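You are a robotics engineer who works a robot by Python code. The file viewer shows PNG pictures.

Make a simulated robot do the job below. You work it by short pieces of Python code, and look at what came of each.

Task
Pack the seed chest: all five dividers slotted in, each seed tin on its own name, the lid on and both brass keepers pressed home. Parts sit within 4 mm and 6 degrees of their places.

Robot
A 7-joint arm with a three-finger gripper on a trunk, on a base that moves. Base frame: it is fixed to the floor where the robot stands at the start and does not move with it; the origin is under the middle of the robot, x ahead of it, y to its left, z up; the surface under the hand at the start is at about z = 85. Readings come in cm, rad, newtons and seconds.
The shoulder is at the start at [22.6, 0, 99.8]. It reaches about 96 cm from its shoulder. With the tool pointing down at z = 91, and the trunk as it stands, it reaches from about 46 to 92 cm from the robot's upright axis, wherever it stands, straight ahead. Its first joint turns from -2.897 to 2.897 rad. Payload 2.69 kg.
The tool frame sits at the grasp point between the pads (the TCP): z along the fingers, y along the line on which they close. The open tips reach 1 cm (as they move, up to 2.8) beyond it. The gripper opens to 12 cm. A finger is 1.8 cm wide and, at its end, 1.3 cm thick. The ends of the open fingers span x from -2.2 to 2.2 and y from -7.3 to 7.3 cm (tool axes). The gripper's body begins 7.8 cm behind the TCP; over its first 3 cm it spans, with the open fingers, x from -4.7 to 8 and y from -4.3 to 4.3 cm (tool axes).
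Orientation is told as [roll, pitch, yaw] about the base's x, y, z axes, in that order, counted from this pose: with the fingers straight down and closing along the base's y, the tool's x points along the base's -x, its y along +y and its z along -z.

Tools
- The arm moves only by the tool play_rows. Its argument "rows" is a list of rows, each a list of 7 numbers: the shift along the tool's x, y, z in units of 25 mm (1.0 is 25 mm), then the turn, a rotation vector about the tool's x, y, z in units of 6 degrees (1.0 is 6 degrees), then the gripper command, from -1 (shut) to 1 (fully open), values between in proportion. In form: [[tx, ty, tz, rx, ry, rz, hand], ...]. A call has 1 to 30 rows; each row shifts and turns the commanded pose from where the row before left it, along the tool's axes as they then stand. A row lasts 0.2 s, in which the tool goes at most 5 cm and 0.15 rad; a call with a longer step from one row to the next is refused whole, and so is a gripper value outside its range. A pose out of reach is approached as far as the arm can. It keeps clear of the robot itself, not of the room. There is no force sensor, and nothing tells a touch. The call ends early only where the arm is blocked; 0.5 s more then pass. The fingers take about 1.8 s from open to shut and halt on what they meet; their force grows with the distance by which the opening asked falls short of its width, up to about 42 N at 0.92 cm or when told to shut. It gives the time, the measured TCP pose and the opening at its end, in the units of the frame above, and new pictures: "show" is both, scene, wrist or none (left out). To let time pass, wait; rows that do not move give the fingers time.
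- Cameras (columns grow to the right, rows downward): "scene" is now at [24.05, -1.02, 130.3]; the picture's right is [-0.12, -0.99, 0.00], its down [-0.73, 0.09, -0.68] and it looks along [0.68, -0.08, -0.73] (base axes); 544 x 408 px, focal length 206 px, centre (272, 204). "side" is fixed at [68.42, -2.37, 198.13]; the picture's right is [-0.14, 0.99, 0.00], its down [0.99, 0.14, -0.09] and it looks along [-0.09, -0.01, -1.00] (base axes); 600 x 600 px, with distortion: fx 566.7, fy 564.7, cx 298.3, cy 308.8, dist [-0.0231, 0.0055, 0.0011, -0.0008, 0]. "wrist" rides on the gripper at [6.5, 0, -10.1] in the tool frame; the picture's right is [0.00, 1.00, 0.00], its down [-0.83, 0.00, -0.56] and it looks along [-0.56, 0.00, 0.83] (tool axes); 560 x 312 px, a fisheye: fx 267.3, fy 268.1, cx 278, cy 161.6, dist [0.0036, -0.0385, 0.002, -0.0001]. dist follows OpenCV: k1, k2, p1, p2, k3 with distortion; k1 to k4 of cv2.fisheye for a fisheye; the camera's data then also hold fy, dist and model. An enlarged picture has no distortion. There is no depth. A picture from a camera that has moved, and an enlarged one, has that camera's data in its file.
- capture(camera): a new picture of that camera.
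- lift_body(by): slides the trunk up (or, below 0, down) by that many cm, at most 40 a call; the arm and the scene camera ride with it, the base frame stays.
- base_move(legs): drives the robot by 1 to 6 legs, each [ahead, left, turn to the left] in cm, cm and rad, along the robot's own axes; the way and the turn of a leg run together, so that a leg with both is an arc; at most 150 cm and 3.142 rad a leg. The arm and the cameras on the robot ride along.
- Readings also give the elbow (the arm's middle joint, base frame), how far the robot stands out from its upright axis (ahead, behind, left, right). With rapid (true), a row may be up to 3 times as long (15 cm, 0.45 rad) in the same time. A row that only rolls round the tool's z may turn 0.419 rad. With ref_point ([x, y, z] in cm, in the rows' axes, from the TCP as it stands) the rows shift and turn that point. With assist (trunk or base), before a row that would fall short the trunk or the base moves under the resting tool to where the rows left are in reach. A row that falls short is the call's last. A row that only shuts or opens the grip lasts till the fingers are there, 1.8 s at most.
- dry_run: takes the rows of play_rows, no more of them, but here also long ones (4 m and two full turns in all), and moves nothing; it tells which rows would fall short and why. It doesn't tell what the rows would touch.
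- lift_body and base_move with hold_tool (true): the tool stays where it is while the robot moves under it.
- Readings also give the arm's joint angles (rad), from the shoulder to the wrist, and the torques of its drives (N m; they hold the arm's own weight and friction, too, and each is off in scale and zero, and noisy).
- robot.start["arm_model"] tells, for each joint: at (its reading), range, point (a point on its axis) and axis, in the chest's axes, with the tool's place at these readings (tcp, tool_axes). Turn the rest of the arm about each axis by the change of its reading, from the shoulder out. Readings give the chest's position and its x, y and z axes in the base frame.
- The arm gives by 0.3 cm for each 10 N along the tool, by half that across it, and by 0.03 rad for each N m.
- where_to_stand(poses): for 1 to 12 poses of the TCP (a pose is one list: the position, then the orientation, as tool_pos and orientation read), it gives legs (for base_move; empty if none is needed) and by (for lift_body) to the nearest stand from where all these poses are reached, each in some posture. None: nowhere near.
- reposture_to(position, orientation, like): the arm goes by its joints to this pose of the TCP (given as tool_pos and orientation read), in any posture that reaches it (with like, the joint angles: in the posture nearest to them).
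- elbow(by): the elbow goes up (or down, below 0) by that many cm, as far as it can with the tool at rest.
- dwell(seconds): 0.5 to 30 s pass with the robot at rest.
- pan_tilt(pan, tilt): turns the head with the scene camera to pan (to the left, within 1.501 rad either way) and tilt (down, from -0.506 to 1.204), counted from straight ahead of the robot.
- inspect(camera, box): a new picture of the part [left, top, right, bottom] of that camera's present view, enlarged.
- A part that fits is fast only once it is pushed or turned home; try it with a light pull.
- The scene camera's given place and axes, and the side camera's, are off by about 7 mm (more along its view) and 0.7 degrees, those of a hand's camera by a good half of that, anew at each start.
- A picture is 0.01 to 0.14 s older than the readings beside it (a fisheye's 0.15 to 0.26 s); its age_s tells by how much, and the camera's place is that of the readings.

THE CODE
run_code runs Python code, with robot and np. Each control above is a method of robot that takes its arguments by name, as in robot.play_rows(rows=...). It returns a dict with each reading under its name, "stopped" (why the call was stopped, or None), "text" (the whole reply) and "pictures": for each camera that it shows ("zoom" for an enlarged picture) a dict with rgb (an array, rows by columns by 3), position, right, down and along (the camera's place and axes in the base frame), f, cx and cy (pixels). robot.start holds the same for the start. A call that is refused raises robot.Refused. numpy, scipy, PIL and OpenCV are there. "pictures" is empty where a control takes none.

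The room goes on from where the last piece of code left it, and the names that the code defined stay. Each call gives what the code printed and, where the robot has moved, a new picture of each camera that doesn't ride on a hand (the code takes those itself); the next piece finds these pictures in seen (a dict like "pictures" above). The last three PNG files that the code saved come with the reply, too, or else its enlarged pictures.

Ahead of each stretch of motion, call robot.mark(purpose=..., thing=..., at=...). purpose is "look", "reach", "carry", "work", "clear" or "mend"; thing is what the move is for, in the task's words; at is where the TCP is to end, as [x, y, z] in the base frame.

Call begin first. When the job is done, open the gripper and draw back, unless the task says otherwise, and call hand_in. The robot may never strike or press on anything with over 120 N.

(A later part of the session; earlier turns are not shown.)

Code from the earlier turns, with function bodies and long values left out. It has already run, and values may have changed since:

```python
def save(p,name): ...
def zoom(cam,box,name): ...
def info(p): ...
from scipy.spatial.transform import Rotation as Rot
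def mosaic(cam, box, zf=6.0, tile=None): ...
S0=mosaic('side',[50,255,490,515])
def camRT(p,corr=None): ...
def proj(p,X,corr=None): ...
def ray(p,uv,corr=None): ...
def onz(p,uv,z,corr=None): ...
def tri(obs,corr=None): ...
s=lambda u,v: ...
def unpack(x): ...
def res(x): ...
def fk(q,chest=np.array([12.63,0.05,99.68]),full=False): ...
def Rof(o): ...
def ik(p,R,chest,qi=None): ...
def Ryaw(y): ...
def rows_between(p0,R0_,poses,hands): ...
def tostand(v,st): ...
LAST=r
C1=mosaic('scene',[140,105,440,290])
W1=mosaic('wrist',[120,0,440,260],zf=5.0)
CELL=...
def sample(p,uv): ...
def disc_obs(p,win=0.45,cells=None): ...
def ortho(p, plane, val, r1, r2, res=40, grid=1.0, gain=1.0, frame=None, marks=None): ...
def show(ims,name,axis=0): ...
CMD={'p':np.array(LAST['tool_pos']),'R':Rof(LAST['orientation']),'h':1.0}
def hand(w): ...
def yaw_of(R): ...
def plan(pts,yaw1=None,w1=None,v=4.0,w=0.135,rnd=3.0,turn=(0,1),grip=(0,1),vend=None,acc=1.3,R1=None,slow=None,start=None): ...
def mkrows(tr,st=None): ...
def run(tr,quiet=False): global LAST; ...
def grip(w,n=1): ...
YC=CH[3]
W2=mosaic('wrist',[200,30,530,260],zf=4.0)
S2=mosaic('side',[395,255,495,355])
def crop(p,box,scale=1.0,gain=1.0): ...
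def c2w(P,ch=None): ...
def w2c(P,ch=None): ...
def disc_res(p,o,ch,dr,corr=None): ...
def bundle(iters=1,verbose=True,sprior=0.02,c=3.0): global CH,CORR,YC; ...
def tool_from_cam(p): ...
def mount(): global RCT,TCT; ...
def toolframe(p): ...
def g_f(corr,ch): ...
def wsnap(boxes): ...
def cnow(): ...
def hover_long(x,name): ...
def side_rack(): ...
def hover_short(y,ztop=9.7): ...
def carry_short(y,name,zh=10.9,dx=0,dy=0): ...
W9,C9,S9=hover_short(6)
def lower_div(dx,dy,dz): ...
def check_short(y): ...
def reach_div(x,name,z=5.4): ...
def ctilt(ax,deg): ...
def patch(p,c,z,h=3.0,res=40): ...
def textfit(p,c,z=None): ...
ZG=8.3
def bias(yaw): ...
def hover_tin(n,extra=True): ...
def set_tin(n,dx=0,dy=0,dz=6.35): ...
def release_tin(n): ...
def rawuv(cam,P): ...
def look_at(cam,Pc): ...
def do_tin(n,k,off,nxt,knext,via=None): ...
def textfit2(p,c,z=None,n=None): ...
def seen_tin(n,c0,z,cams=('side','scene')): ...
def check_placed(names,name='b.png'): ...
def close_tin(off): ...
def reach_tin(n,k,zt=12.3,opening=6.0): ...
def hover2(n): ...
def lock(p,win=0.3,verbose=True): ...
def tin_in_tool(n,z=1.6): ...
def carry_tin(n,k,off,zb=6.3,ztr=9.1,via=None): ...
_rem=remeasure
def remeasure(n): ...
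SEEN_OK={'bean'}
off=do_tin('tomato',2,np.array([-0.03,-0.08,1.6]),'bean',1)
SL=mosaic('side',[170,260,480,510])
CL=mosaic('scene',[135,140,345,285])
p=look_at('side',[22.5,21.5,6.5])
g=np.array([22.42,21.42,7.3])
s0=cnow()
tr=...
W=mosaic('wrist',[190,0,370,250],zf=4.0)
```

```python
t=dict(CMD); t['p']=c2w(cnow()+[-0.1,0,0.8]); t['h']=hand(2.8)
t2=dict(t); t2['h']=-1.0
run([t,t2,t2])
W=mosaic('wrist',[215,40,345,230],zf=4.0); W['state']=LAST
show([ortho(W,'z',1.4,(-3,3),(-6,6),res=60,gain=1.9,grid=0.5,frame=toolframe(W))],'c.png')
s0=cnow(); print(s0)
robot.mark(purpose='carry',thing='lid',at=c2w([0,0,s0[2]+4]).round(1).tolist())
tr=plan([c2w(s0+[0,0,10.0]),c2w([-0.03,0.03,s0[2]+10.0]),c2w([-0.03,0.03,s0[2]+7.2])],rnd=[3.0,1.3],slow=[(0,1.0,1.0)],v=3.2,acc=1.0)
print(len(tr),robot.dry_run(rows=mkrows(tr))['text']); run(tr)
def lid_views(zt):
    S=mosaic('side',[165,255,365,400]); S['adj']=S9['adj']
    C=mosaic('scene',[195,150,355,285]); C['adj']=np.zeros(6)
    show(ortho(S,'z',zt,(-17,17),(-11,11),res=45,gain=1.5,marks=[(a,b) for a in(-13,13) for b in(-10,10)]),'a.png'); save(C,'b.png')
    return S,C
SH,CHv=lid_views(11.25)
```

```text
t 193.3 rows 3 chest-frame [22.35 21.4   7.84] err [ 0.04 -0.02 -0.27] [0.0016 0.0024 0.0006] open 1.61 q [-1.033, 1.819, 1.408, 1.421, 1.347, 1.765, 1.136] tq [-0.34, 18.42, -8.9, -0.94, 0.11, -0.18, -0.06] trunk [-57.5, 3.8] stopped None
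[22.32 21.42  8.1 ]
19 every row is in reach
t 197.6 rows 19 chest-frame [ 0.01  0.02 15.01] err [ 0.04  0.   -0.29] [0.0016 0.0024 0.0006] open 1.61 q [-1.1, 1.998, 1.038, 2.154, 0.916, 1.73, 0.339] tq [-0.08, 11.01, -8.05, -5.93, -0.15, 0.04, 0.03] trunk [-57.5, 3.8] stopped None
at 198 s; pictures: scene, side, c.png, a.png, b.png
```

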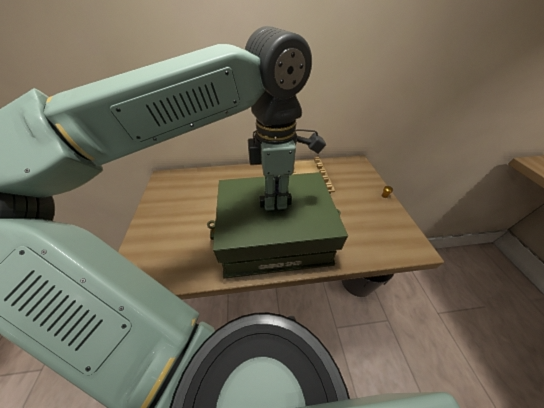

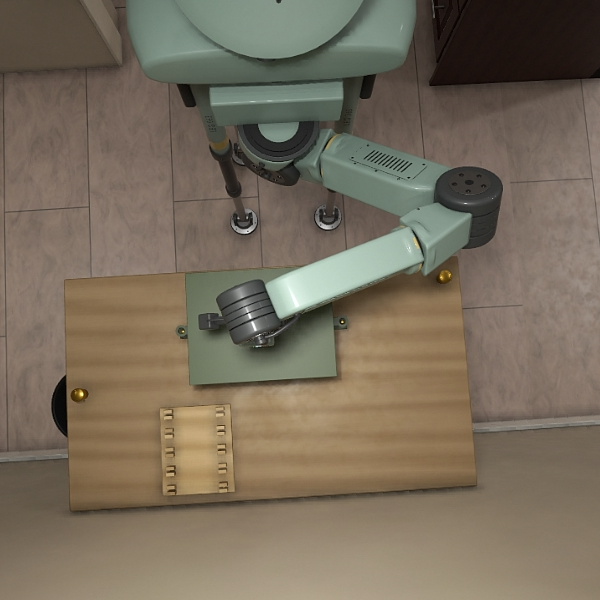

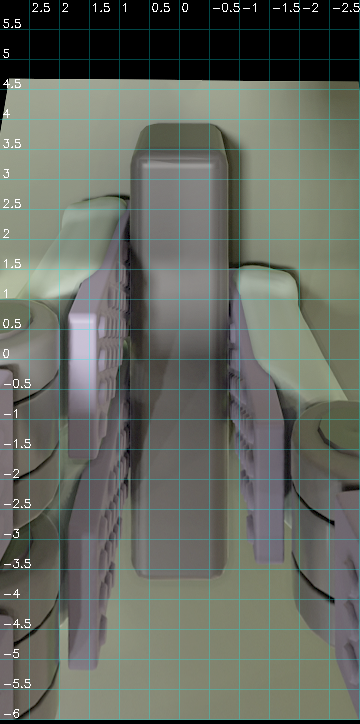

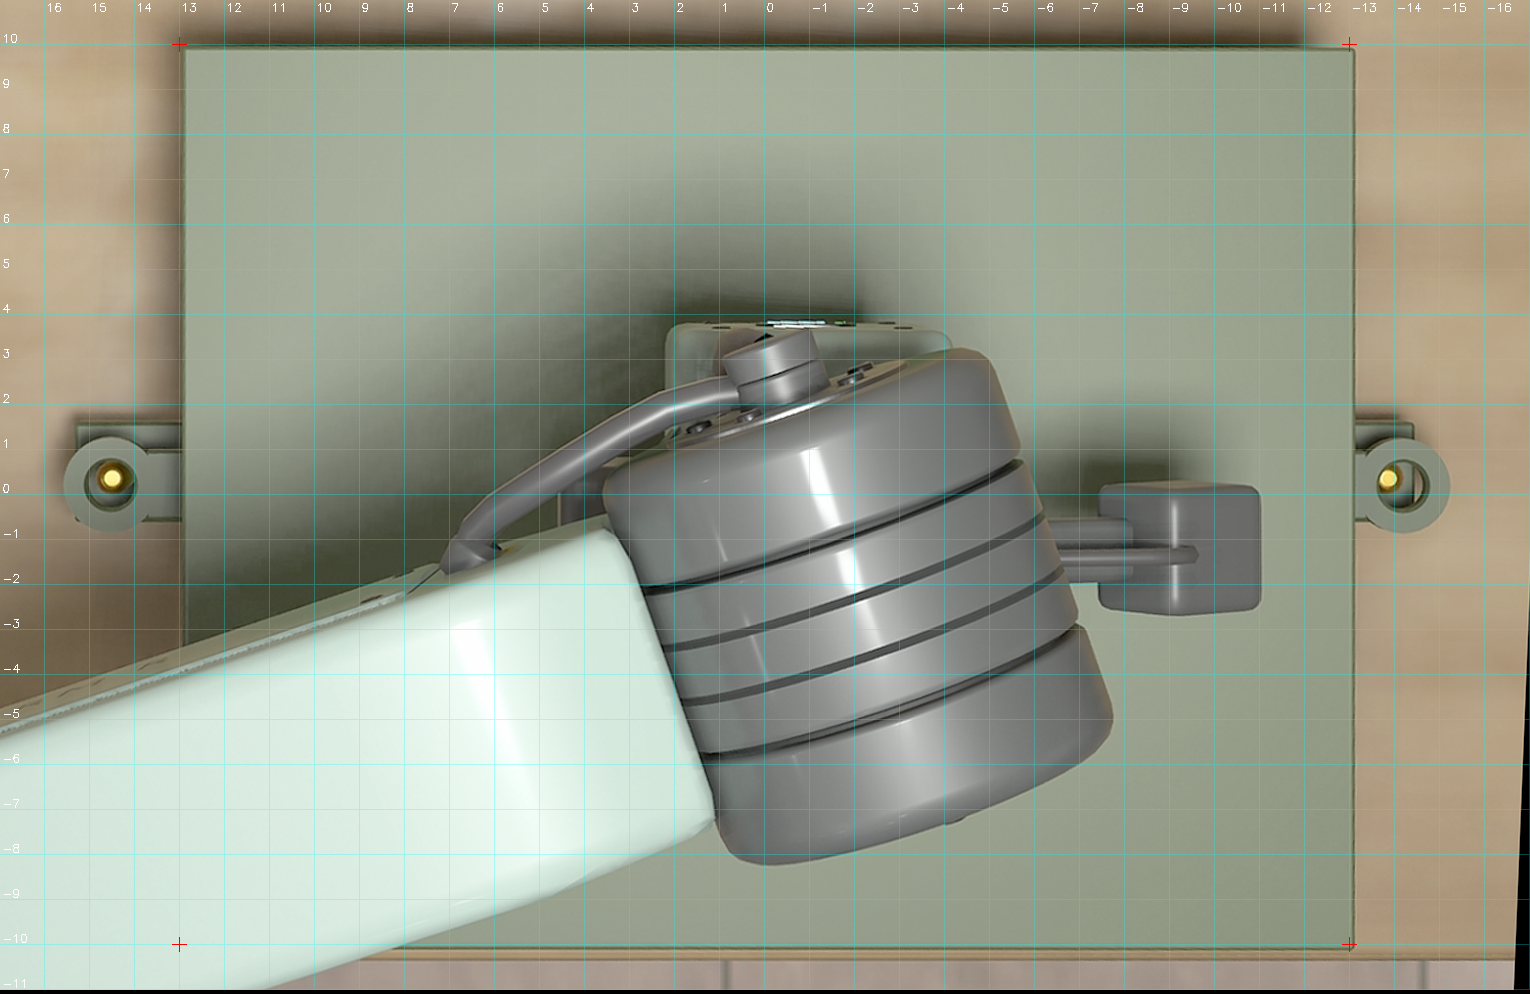

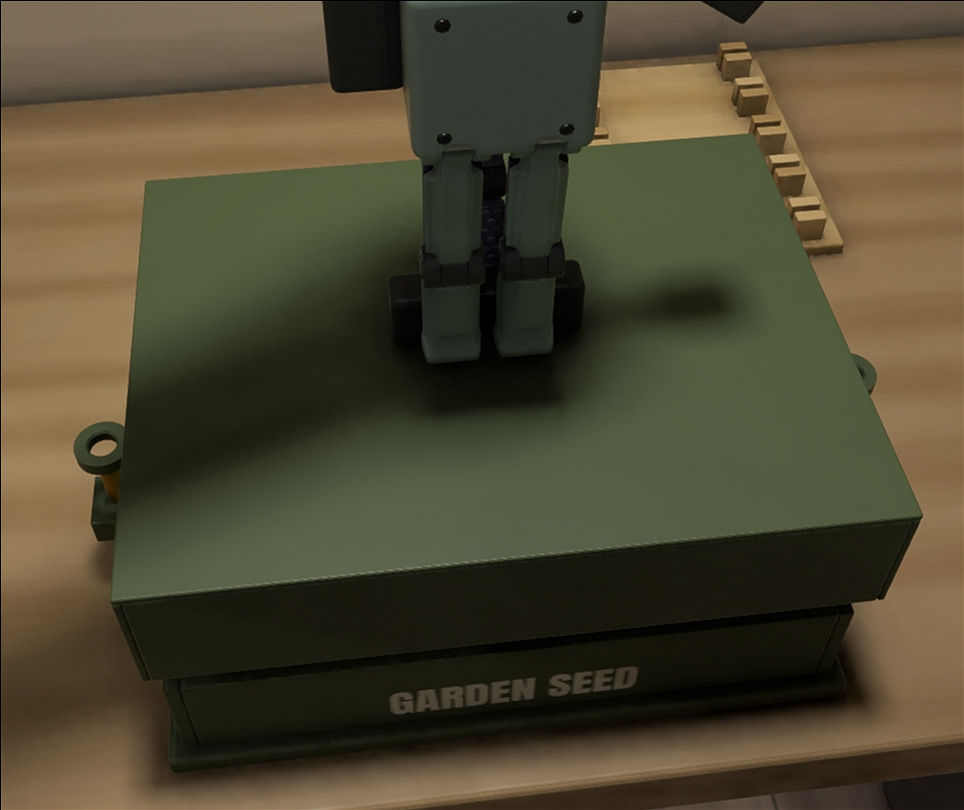

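```python
ims=[]
for y in (15,-15):
    for z in (6.65,5.5): ims.append(ortho(SH,'z',z,(y-1.5,y+1.5),(-1.5,1.5),res=120,gain=1.3,grid=0.5))
show(ims,'a.png',axis=1)
def spx(Pc): return proj(SH,c2w(Pc))
for nm,Pc,uv in [('FL',[9.93,12.9,11.25],(146,181)),('FR',[9.91,-13.12,11.25],(753,134)),('NR',[-10.1,-13.12,11.25],(921,516)),('NL',[-10.08,12.9,11.25],(111,600))]:
    print(nm,w2c(tri([(SH,spx(Pc)),(CHv,uv)])).round(2))
show(ortho(CHv,'x',-10.1,(-14.5,14.5),(-2,13),res=50,gain=1.8),'b.png')
```

```text
FL [ 9.92 12.89 11.42]
FR [  9.9  -13.1   11.37]
NR [-10.07 -13.06  11.37]
NL [-10.05  12.89  11.45]
at 198 s; pictures: a.png, b.png
```

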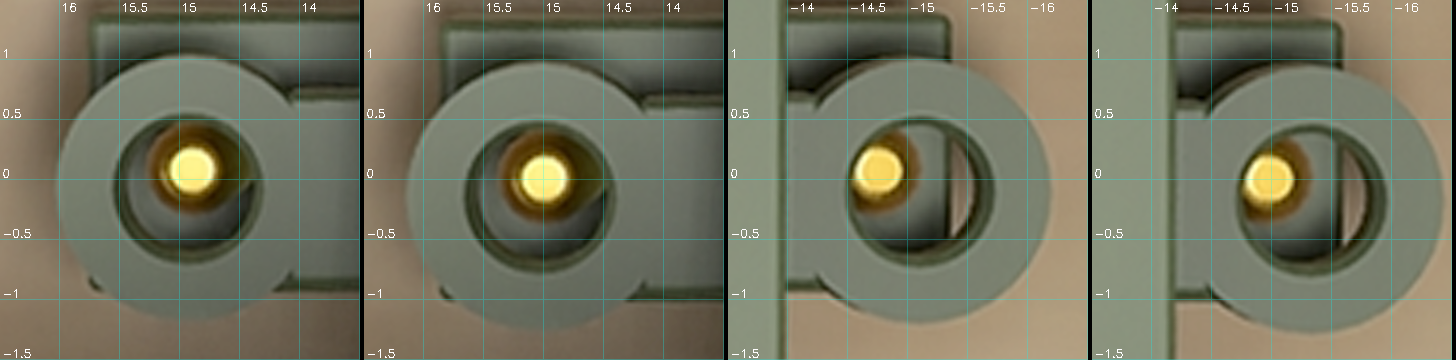

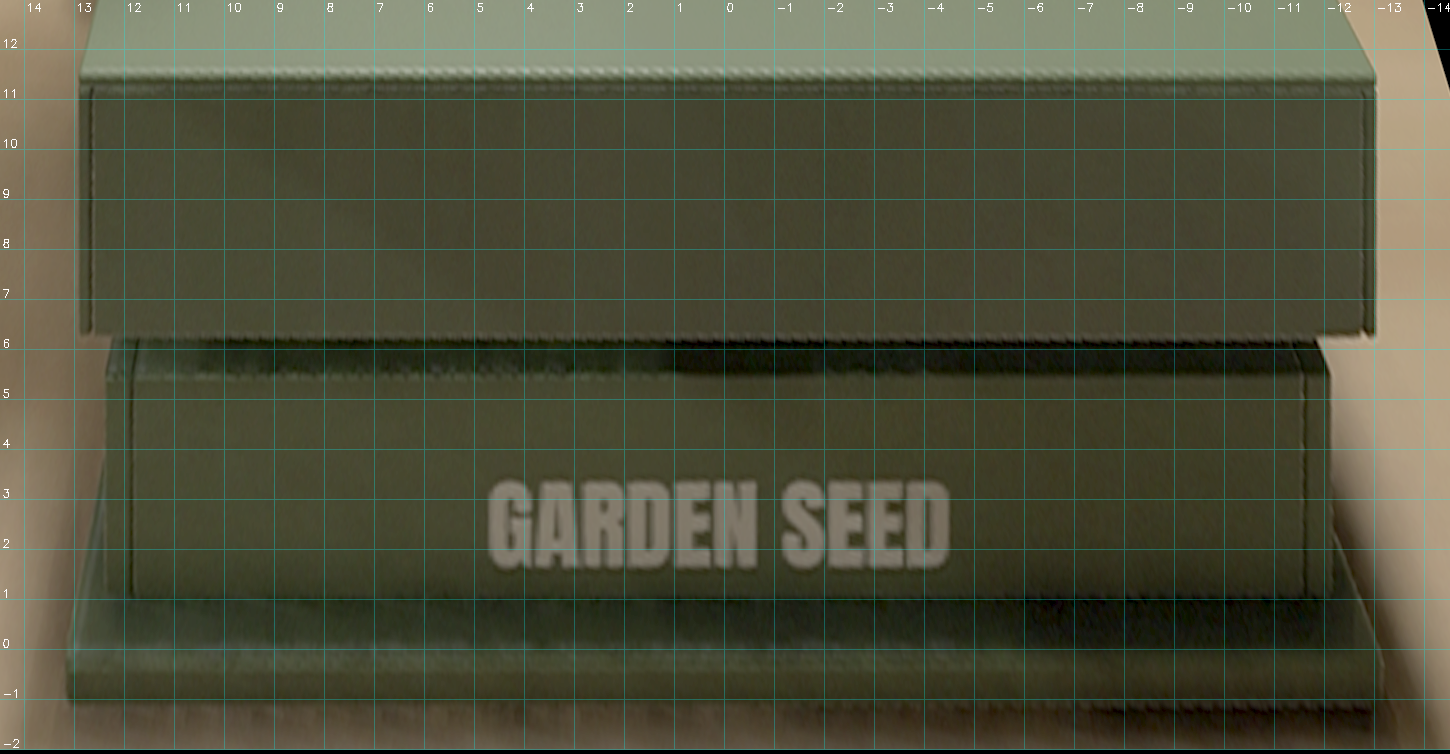

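```python
show([ortho(q,'z',3.0,(-17,-12),(-2.5,2.5),res=70,gain=1.5,grid=0.5) for q in (S0,C1,W1,W2)],'a.png',axis=1)
show([ortho(q,'x',0,(-17.5,-12),(0,7),res=80,gain=1.7,grid=0.5) for q in (C1,)]+[ortho(W2,'y',-15,(-3,3),(0,7),res=80,gain=1.7,grid=0.5)],'b.png',axis=1)
```

```text
at 198 s; pictures: a.png, b.png
```

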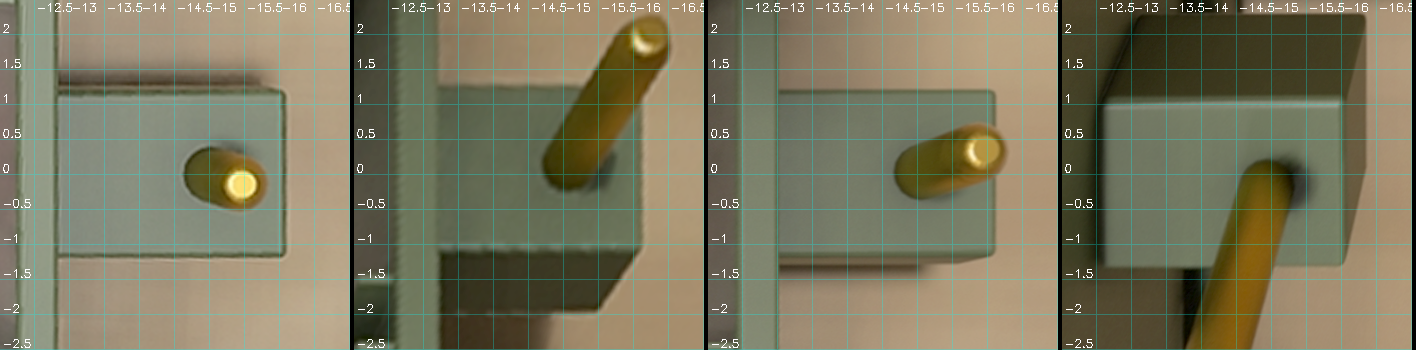

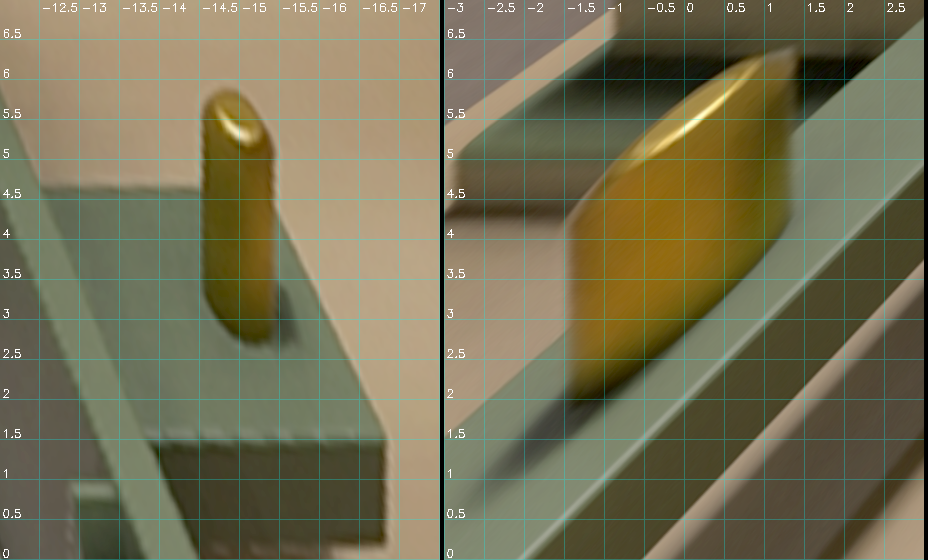

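```python
b=cnow()+[0.06,0.08,0]
run(plan([c2w(b+[0,0,-0.35]),c2w(b+[0,0,-3.12])],v=0.55,rnd=0.2,acc=0.6))
SH2,CH2=lid_views(8.25)
show(ortho(CH2,'x',-10.0,(-14.5,14.5),(-2,10),res=50,gain=1.8),'b.png')
```

```text
t 199.3 rows 7 chest-frame [ 0.12  0.22 11.98] err [ 0.07  0.13 -0.2 ] [0.0016 0.0024 0.0006] open 1.61 q [-1.103, 1.963, 1.096, 2.208, 0.972, 1.684, 0.328] tq [-0.35, 10.64, -7.46, -4.72, -0.07, -0.04, -0.04] trunk [-57.5, 3.8] stopped None
at 199 s; pictures: scene, side, a.png, b.png
```

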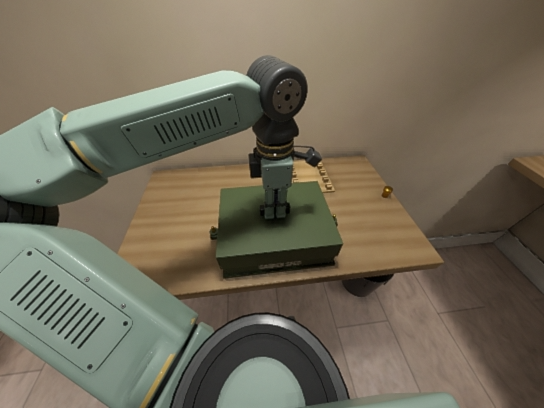

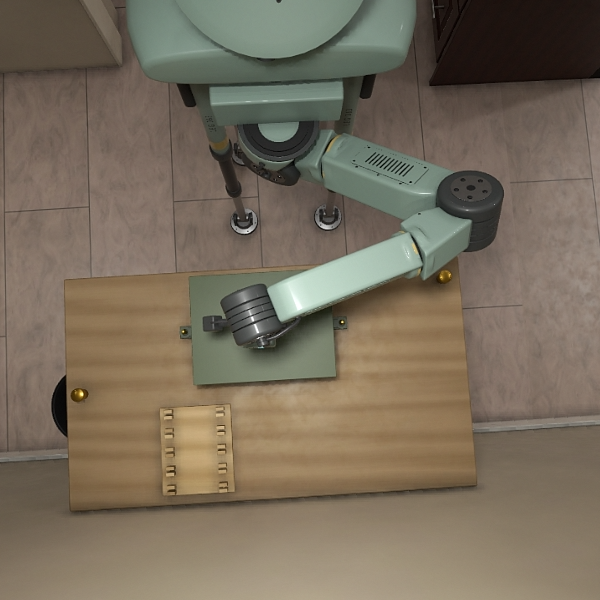

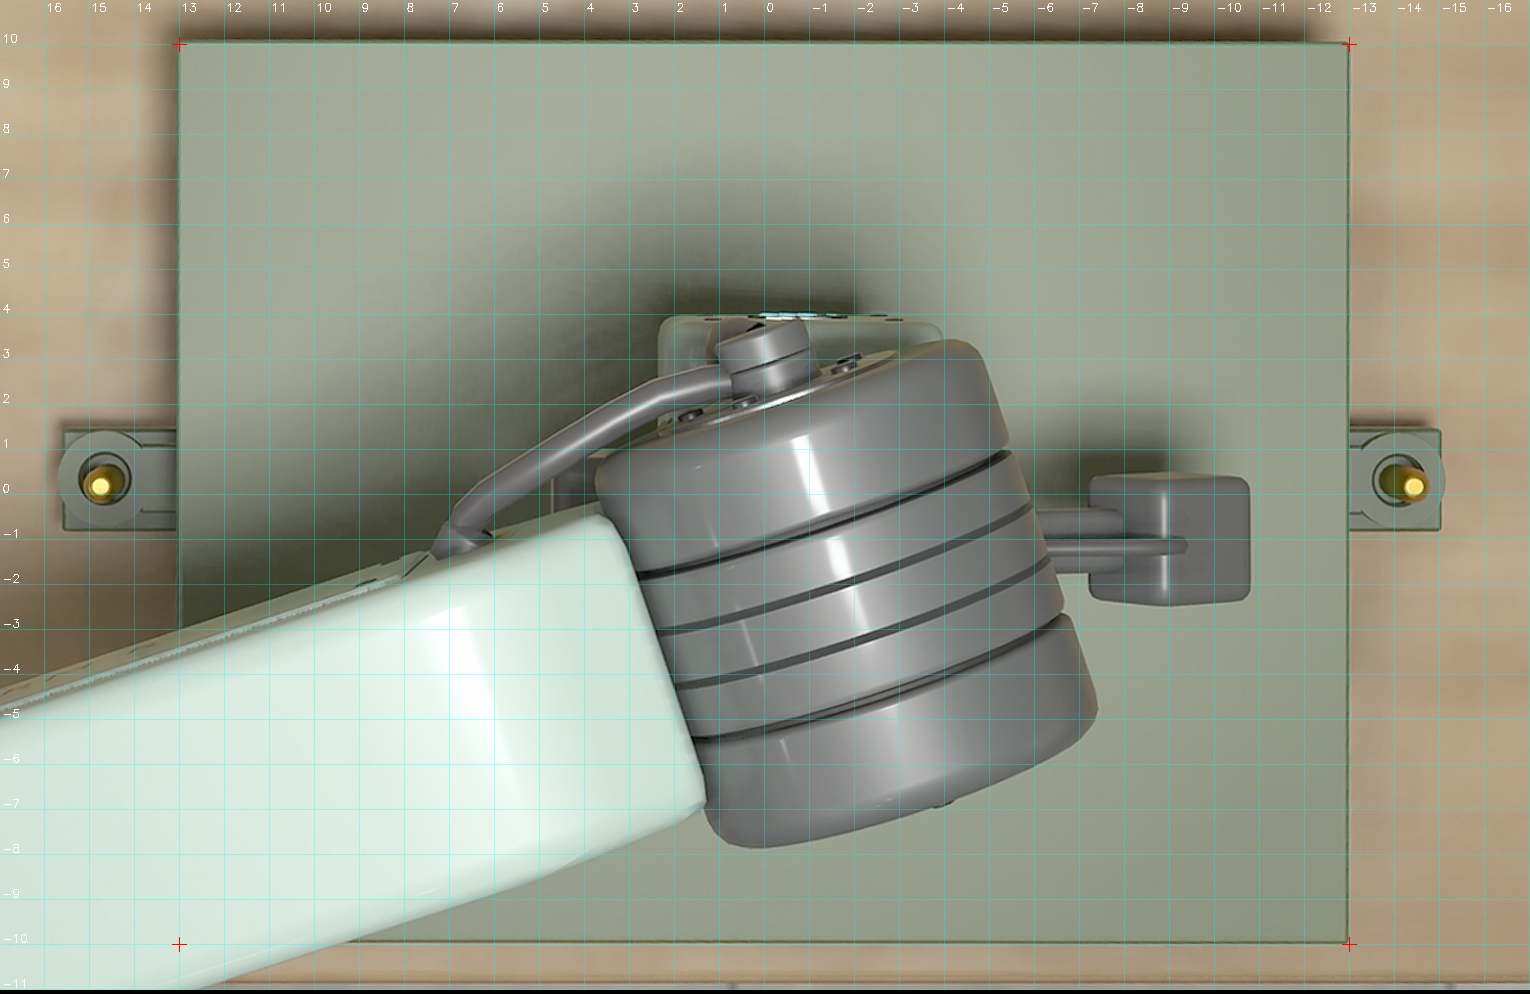

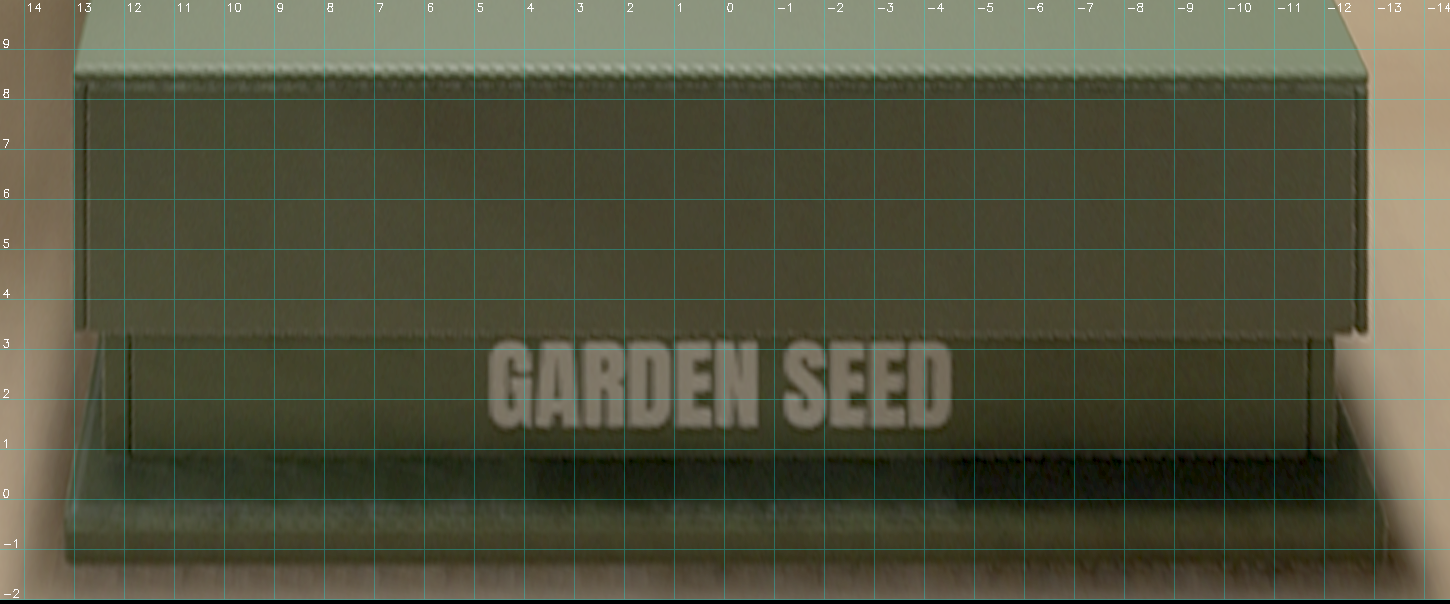

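```python
robot.mark(purpose='work',thing='lid',at=c2w(cnow()+[0,0,-0.15]).round(1).tolist())
run(plan([c2w(cnow()+[-0.02,-0.02,-0.75])],v=0.4,acc=0.6))
C=mosaic('scene',[195,170,355,285]); show(ortho(C,'x',-10.0,(-14.5,14.5),(-2,10),res=50,gain=1.8),'b.png')
KP={'L':np.array([-8.6,36.1]),'R':np.array([10.86,-36.5])}
KP['L']=w2c(onz(S2,(911-609,132),c2w([0,0,2.0])[2]))[:2]; print(KP)
KS={k:look_at('side',[*v,2]) for k,v in KP.items()}; KC={k:look_at('scene',[*v,1]) for k,v in KP.items()}
show([np.concatenate([ortho(q[k],'z',z,(KP[k][1]-2.5,KP[k][1]+2.5),(KP[k][0]-2.5,KP[k][0]+2.5),res=70,gain=1.3,grid=0.5,marks=[(KP[k][1],KP[k][0],1.25)])[:348,:348] for q,z in ((KS,2.0),(KC,2.0),(KS,-1.0),(KC,-1.0))],1) for k in 'LR'],'a.png')
def vert_ortho(p,c,res=100):
    cam=w2c(camRT(p)[1]); d=np.r_[c-cam[:2],0]; d/=np.linalg.norm(d); l=np.array([-d[1],d[0],0])
    return ortho(p,'x',0,(-2.5,2.5),(-2.5,4),res=res,gain=1.4,grid=0.5,frame=lambda P:c2w(np.r_[c,0]+P[...,1:2]*l+P[...,2:3]*np.array([0,0,1.])))
show([vert_ortho(KC[k],KP[k]) for k in 'LR'],'c.png',axis=1)
```

```text
t 199.9 rows 2 chest-frame [ 0.08  0.22 11.98] err [0.04 0.14 0.55] [ 0.0018 -0.0037 -0.0004] open 1.61 q [-1.101, 1.963, 1.096, 2.211, 0.976, 1.682, 0.326] tq [0.49, 8.04, -1.93, -0.37, -0.37, -0.09, -0.02] trunk [-57.5, 3.8] stopped None
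{'L': array([-7.90449203, 36.13552279]), 'R': array([ 10.86, -36.5 ])}
at 200 s; pictures: scene, side, b.png, a.png, c.png
```

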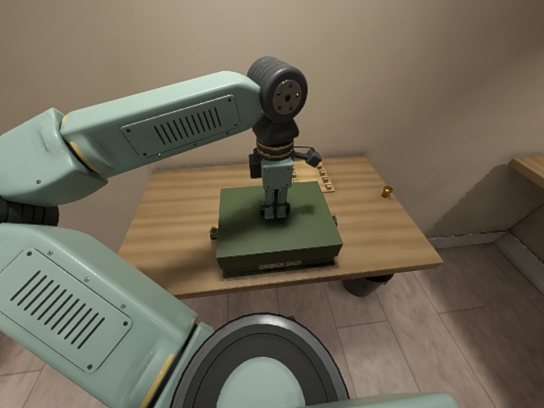

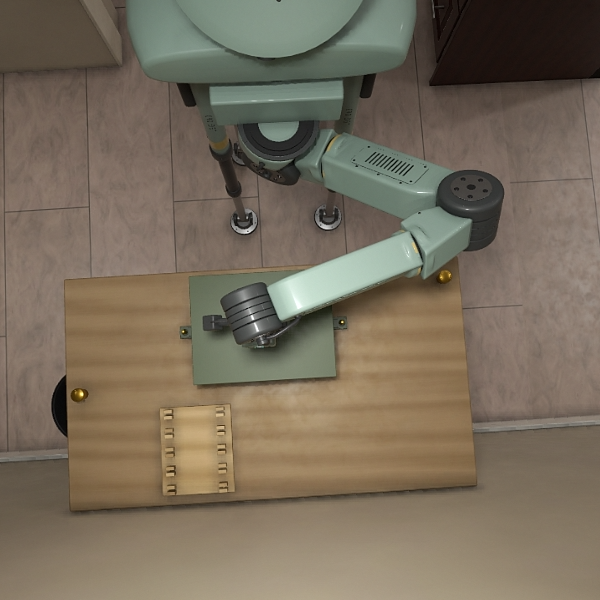

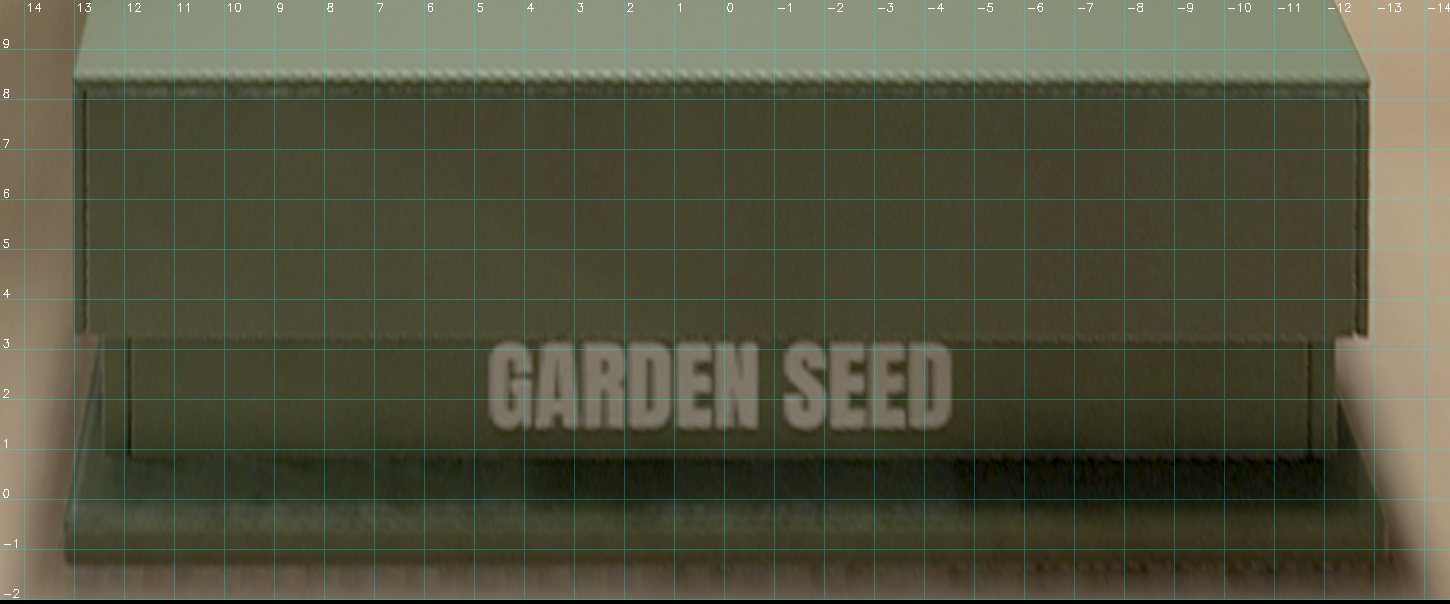

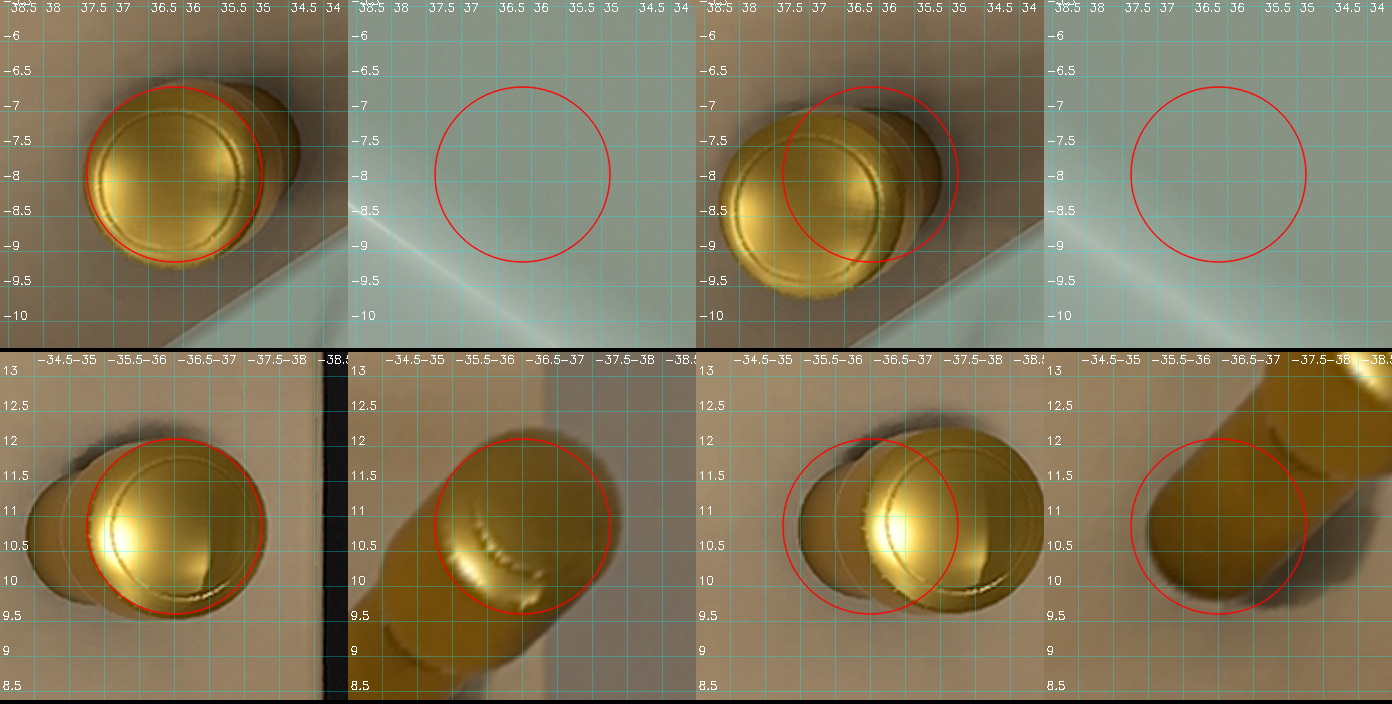

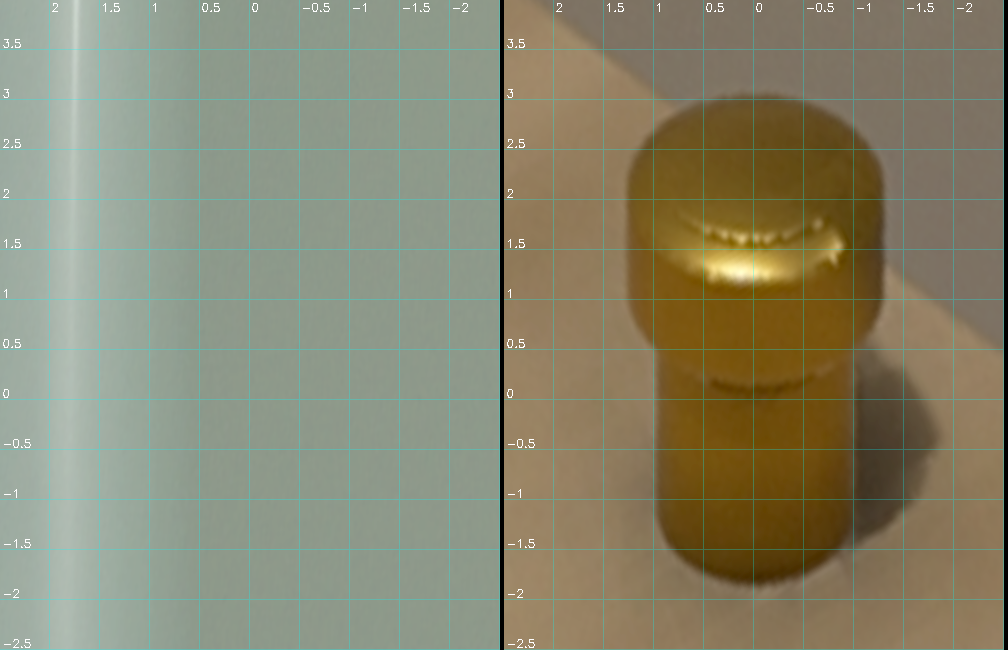

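```python
KP={'L':np.array([-7.92,36.12]),'R':np.array([10.83,-36.5])}
robot.mark(purpose='clear',thing='lid',at=c2w(cnow()+[0,0,5]).round(1).tolist())
t=dict(CMD); t['p']=c2w(cnow()+[0,0,0.75]); t2=dict(t); t2['h']=hand(3.0)
run([t,t2])
PS={'L':YC+np.radians(72),'R':YC+np.radians(108)}
def keeper_view(z,name='a.png'):
    p=dict(robot.inspect(camera='wrist',box=[228,85,328,185])['pictures']['zoom'],cam='wrist')
    im=ortho(p,'z',z,(-2.5,2.5),(-2.5,3.5),res=130,gain=1.3,grid=0.5,frame=toolframe(p),marks=[(0,0,1.29),(0,0,1.0),(0,0)]); show(im,name); return p
def reach_keeper(k,b):
    g=np.r_[KP[k]-b,4.15]; s0=cnow(); top=max(s0[2]+4.3,15.5)
    robot.mark(purpose='reach',thing={'L':'left','R':'right'}[k]+' brass keeper',at=c2w(g).round(1).tolist())
    return g,s0,top
g,s0,top=reach_keeper('L',np.array([0.18,0.12]))
tr=plan([c2w([s0[0],s0[1],top]),c2w([g[0],g[1],13.0]),c2w(g)],rnd=[1.6,5.0],slow=[(-2.5,0,1.2)],yaw1=PS['L'],turn=(5,-6),w1=4.4,grip=(5,16),R1=Ryaw(PS['L']))
print(len(tr),robot.dry_run(rows=mkrows(tr))['text'])
print(np.round([w2c(t['p']) for t in tr],1).tolist())
```

```text
t 200.6 rows 2 chest-frame [-0.07  0.03 12.04] err [-0.07 -0.08 -0.14] [ 0.0014 -0.0018 -0.0004] open 2.96 q [-1.105, 1.963, 1.094, 2.213, 0.972, 1.682, 0.325] tq [-0.29, 9.76, -6.81, -4.45, -0.08, -0.1, -0.02] trunk [-57.5, 3.8] stopped None
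18 every row is in reach
[[0.0, 0.1, 13.1], [0.0, 0.1, 15.1], [-0.2, 0.9, 16.3], [-0.6, 2.9, 16.2], [-1.4, 6.1, 15.9], [-2.2, 9.9, 15.5], [-3.0, 13.6, 15.2], [-3.9, 17.4, 14.8], [-4.7, 21.1, 14.4], [-5.6, 24.8, 14.1], [-6.4, 28.6, 13.7], [-7.2, 32.1, 13.3], [-7.8, 34.5, 12.1], [-8.1, 35.8, 9.8], [-8.1, 36.0, 7.4], [-8.1, 36.0, 6.1], [-8.1, 36.0, 4.9], [-8.1, 36.0, 4.2]]
at 201 s; pictures: scene, side
```

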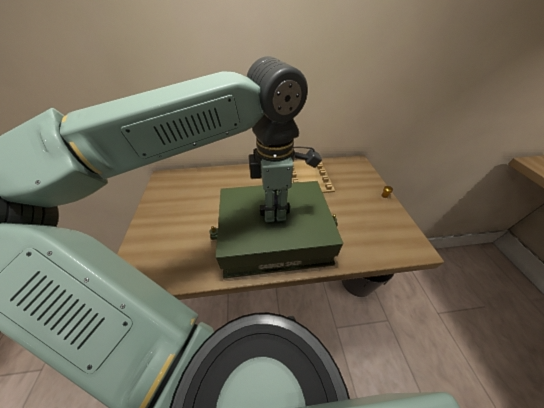

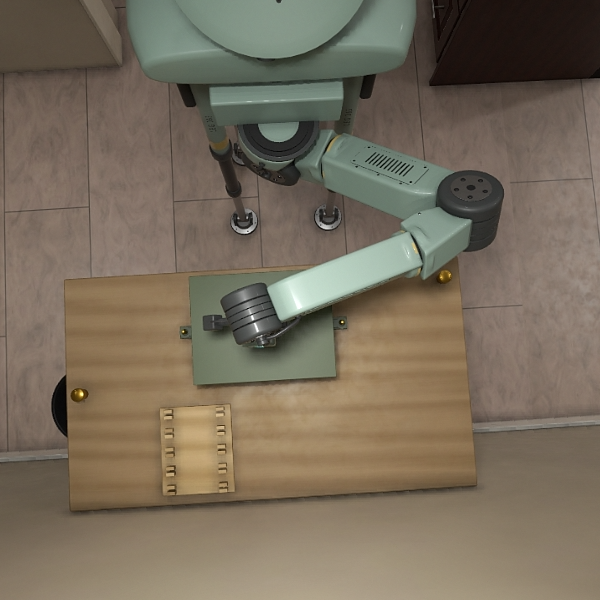

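```python
run(tr)
pk=keeper_view(1.8); print(w2c(tool_from_cam(pk)[1]))
SH3,CH3=lid_views(8.25); pk=keeper_view(1.8,'c.png')
```

```text
t 204.7 rows 18 chest-frame [-7.98 36.12  3.93] err [ 0.1   0.14 -0.22] [-0.0011 -0.0009 -0.0012] open 4.39 q [-2.028, 1.796, 1.323, 2.124, 1.248, 1.655, 1.742] tq [-0.29, 12.39, -8.31, -2.11, -0.06, -0.04, -0.03] trunk [-57.5, 3.8] stopped None
[-7.90738977 35.96334036  4.08391767]
at 205 s; pictures: scene, side, a.png, b.png, c.png
```

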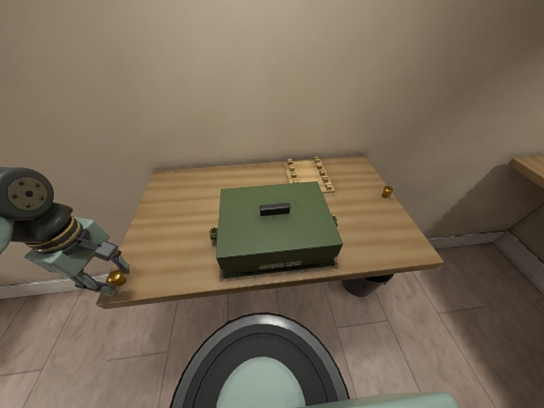

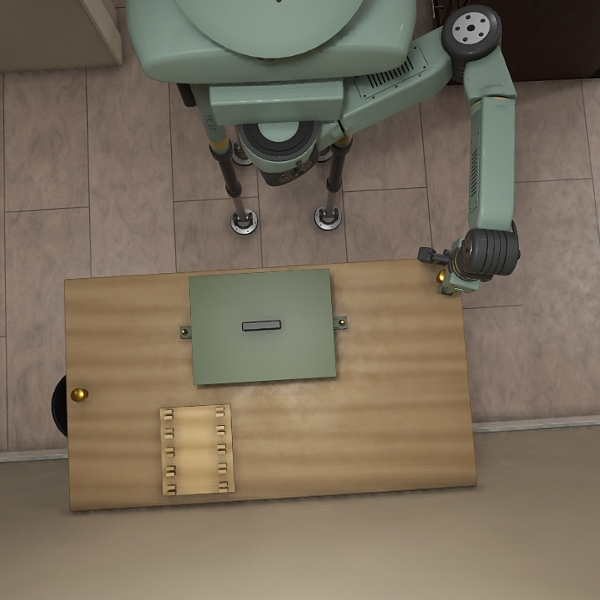

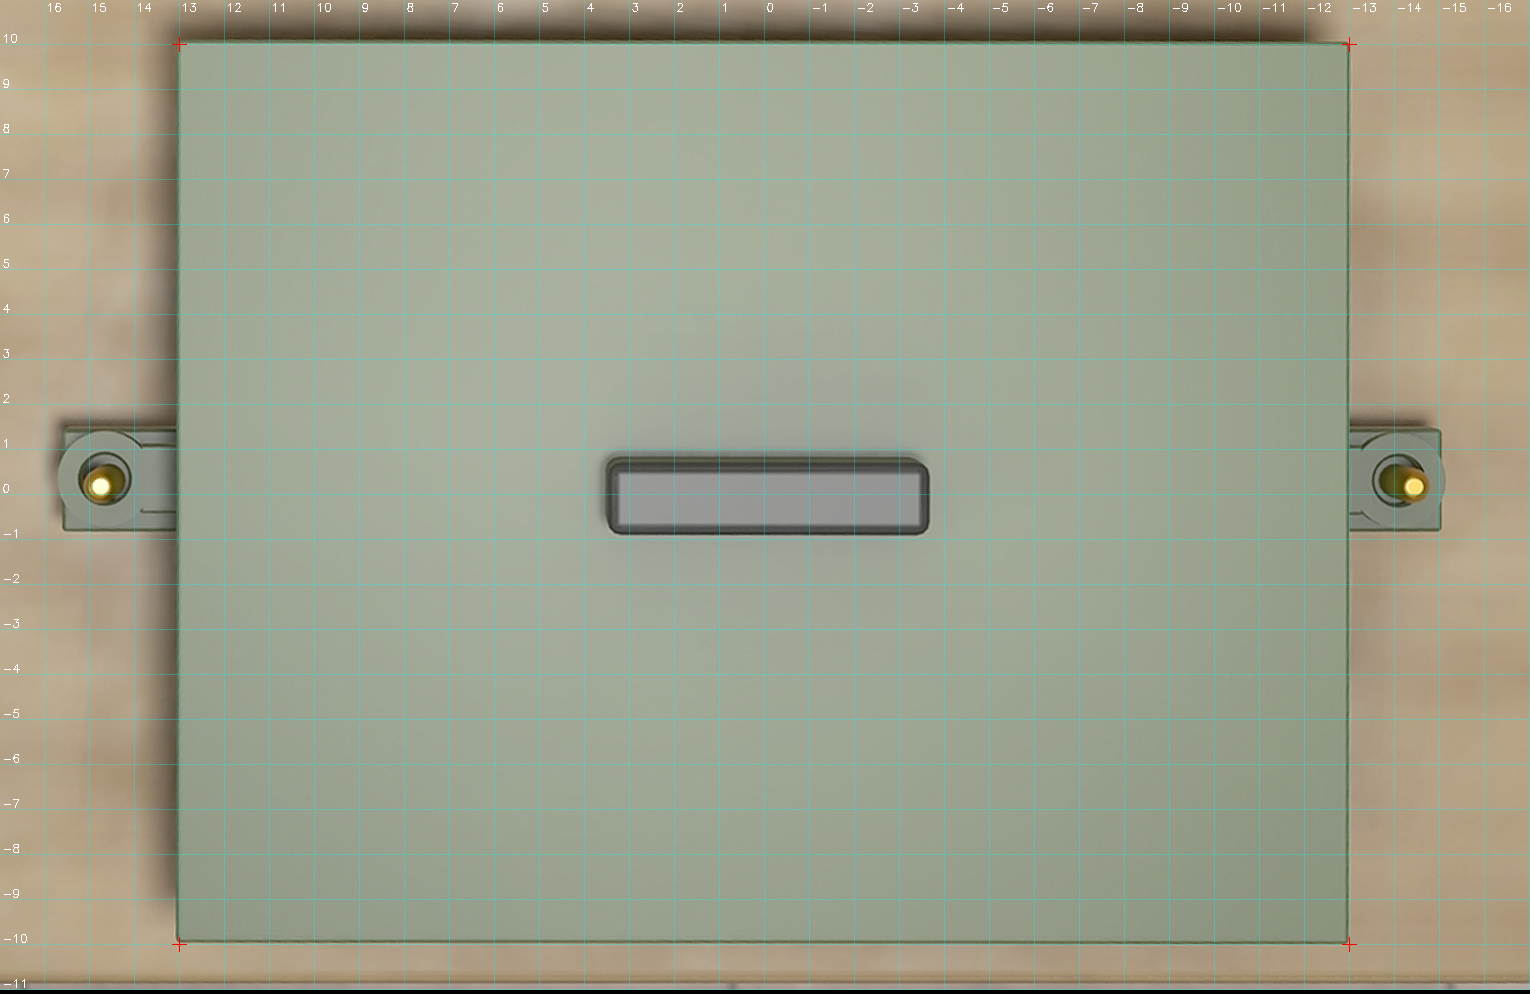

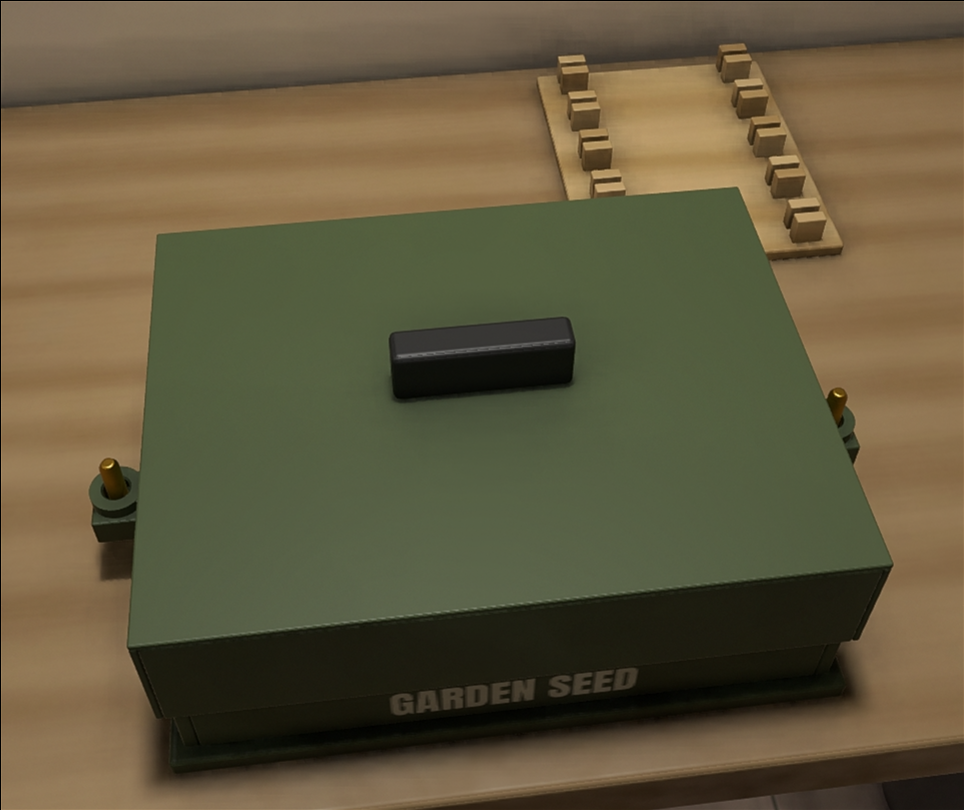

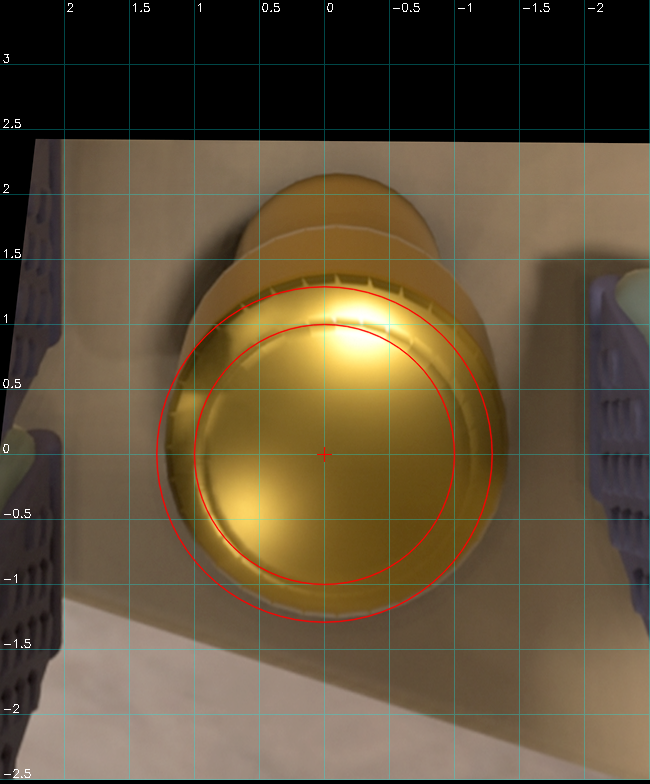

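```python
t=dict(CMD); t['p']=CMD['p']+CMD['R']@np.array([0.04,-0.1,0]); t['h']=hand(3.5); t2=dict(t); t2['h']=-1.0
run([t,t2,t2])
s0=cnow()
robot.mark(purpose='carry',thing='left brass keeper',at=c2w([0,15,8.8]).round(1).tolist())
tr=plan([c2w(s0+[0.5,-1.2,11]),c2w([-0.05,14.93,15.3]),c2w([-0.05,14.93,13.7])],rnd=[6,1.3],slow=[(0,0.8,1.0)])
print(len(tr),robot.dry_run(rows=mkrows(tr))['text']); run(tr)
def pin_view(k,zk=1.8):
    y=15.0 if k=='L' else -15.0
    p=mosaic('wrist',[213,55,343,195],zf=6.0); tf=toolframe(p); Rt,pt=tool_from_cam(p)
    pin=Rt.T@(c2w([0,y,5.55])-pt); print('tcp bycam',w2c(pt).round(2),'cmd',cnow().round(2),'pin tip in tool (by readings)',pin.round(2))
    show([ortho(p,'z',zk,(-2.5,2.5),(-2,4),res=110,gain=1.3,grid=0.5,frame=tf,marks=[(0,0,1.3),(0,0)]),
          ortho(p,'z',pin[2],(-2.5,2.5),(-3,3),res=110,gain=1.5,grid=0.5,frame=tf,marks=[(pin[1],pin[0],0.22)]),
          ortho(p,'z',zk+3.15,(-2.5,2.5),(-2,4),res=110,gain=1.5,grid=0.5,frame=tf,marks=[(0,0,1.0),(0,0)])],'a.png',axis=1)
    return p
pk=pin_view('L')
save(look_at('scene',[0,15,7]),'b.png')
```

```text
t 205.8 rows 3 chest-frame [-7.98 36.12  3.92] err [ 0.    0.19 -0.23] [ 0.0009 -0.0011 -0.0012] open 2.56 q [-2.028, 1.796, 1.323, 2.124, 1.248, 1.655, 1.742] tq [-0.09, 12.6, -8.12, -2.15, -0.13, 0.0, -0.01] trunk [-57.5, 3.8] stopped None
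13 every row is in reach
t 208.8 rows 13 chest-frame [ 0.04 14.93 13.43] err [ 0.09  0.01 -0.27] [ 0.0009 -0.0011 -0.0012] open 2.56 q [-1.506, 1.918, 1.058, 2.155, 0.991, 1.768, 1.08] tq [0.06, 10.52, -6.72, -4.65, 0.0, -0.13, 0.04] trunk [-57.5, 3.8] stopped None
tcp bycam [-0.05 15.05 13.54] cmd [-0.05 14.93 13.7 ] pin tip in tool (by readings) [ 0.05 -0.06  8.05]
at 209 s; pictures: scene, side, a.png, b.png
```

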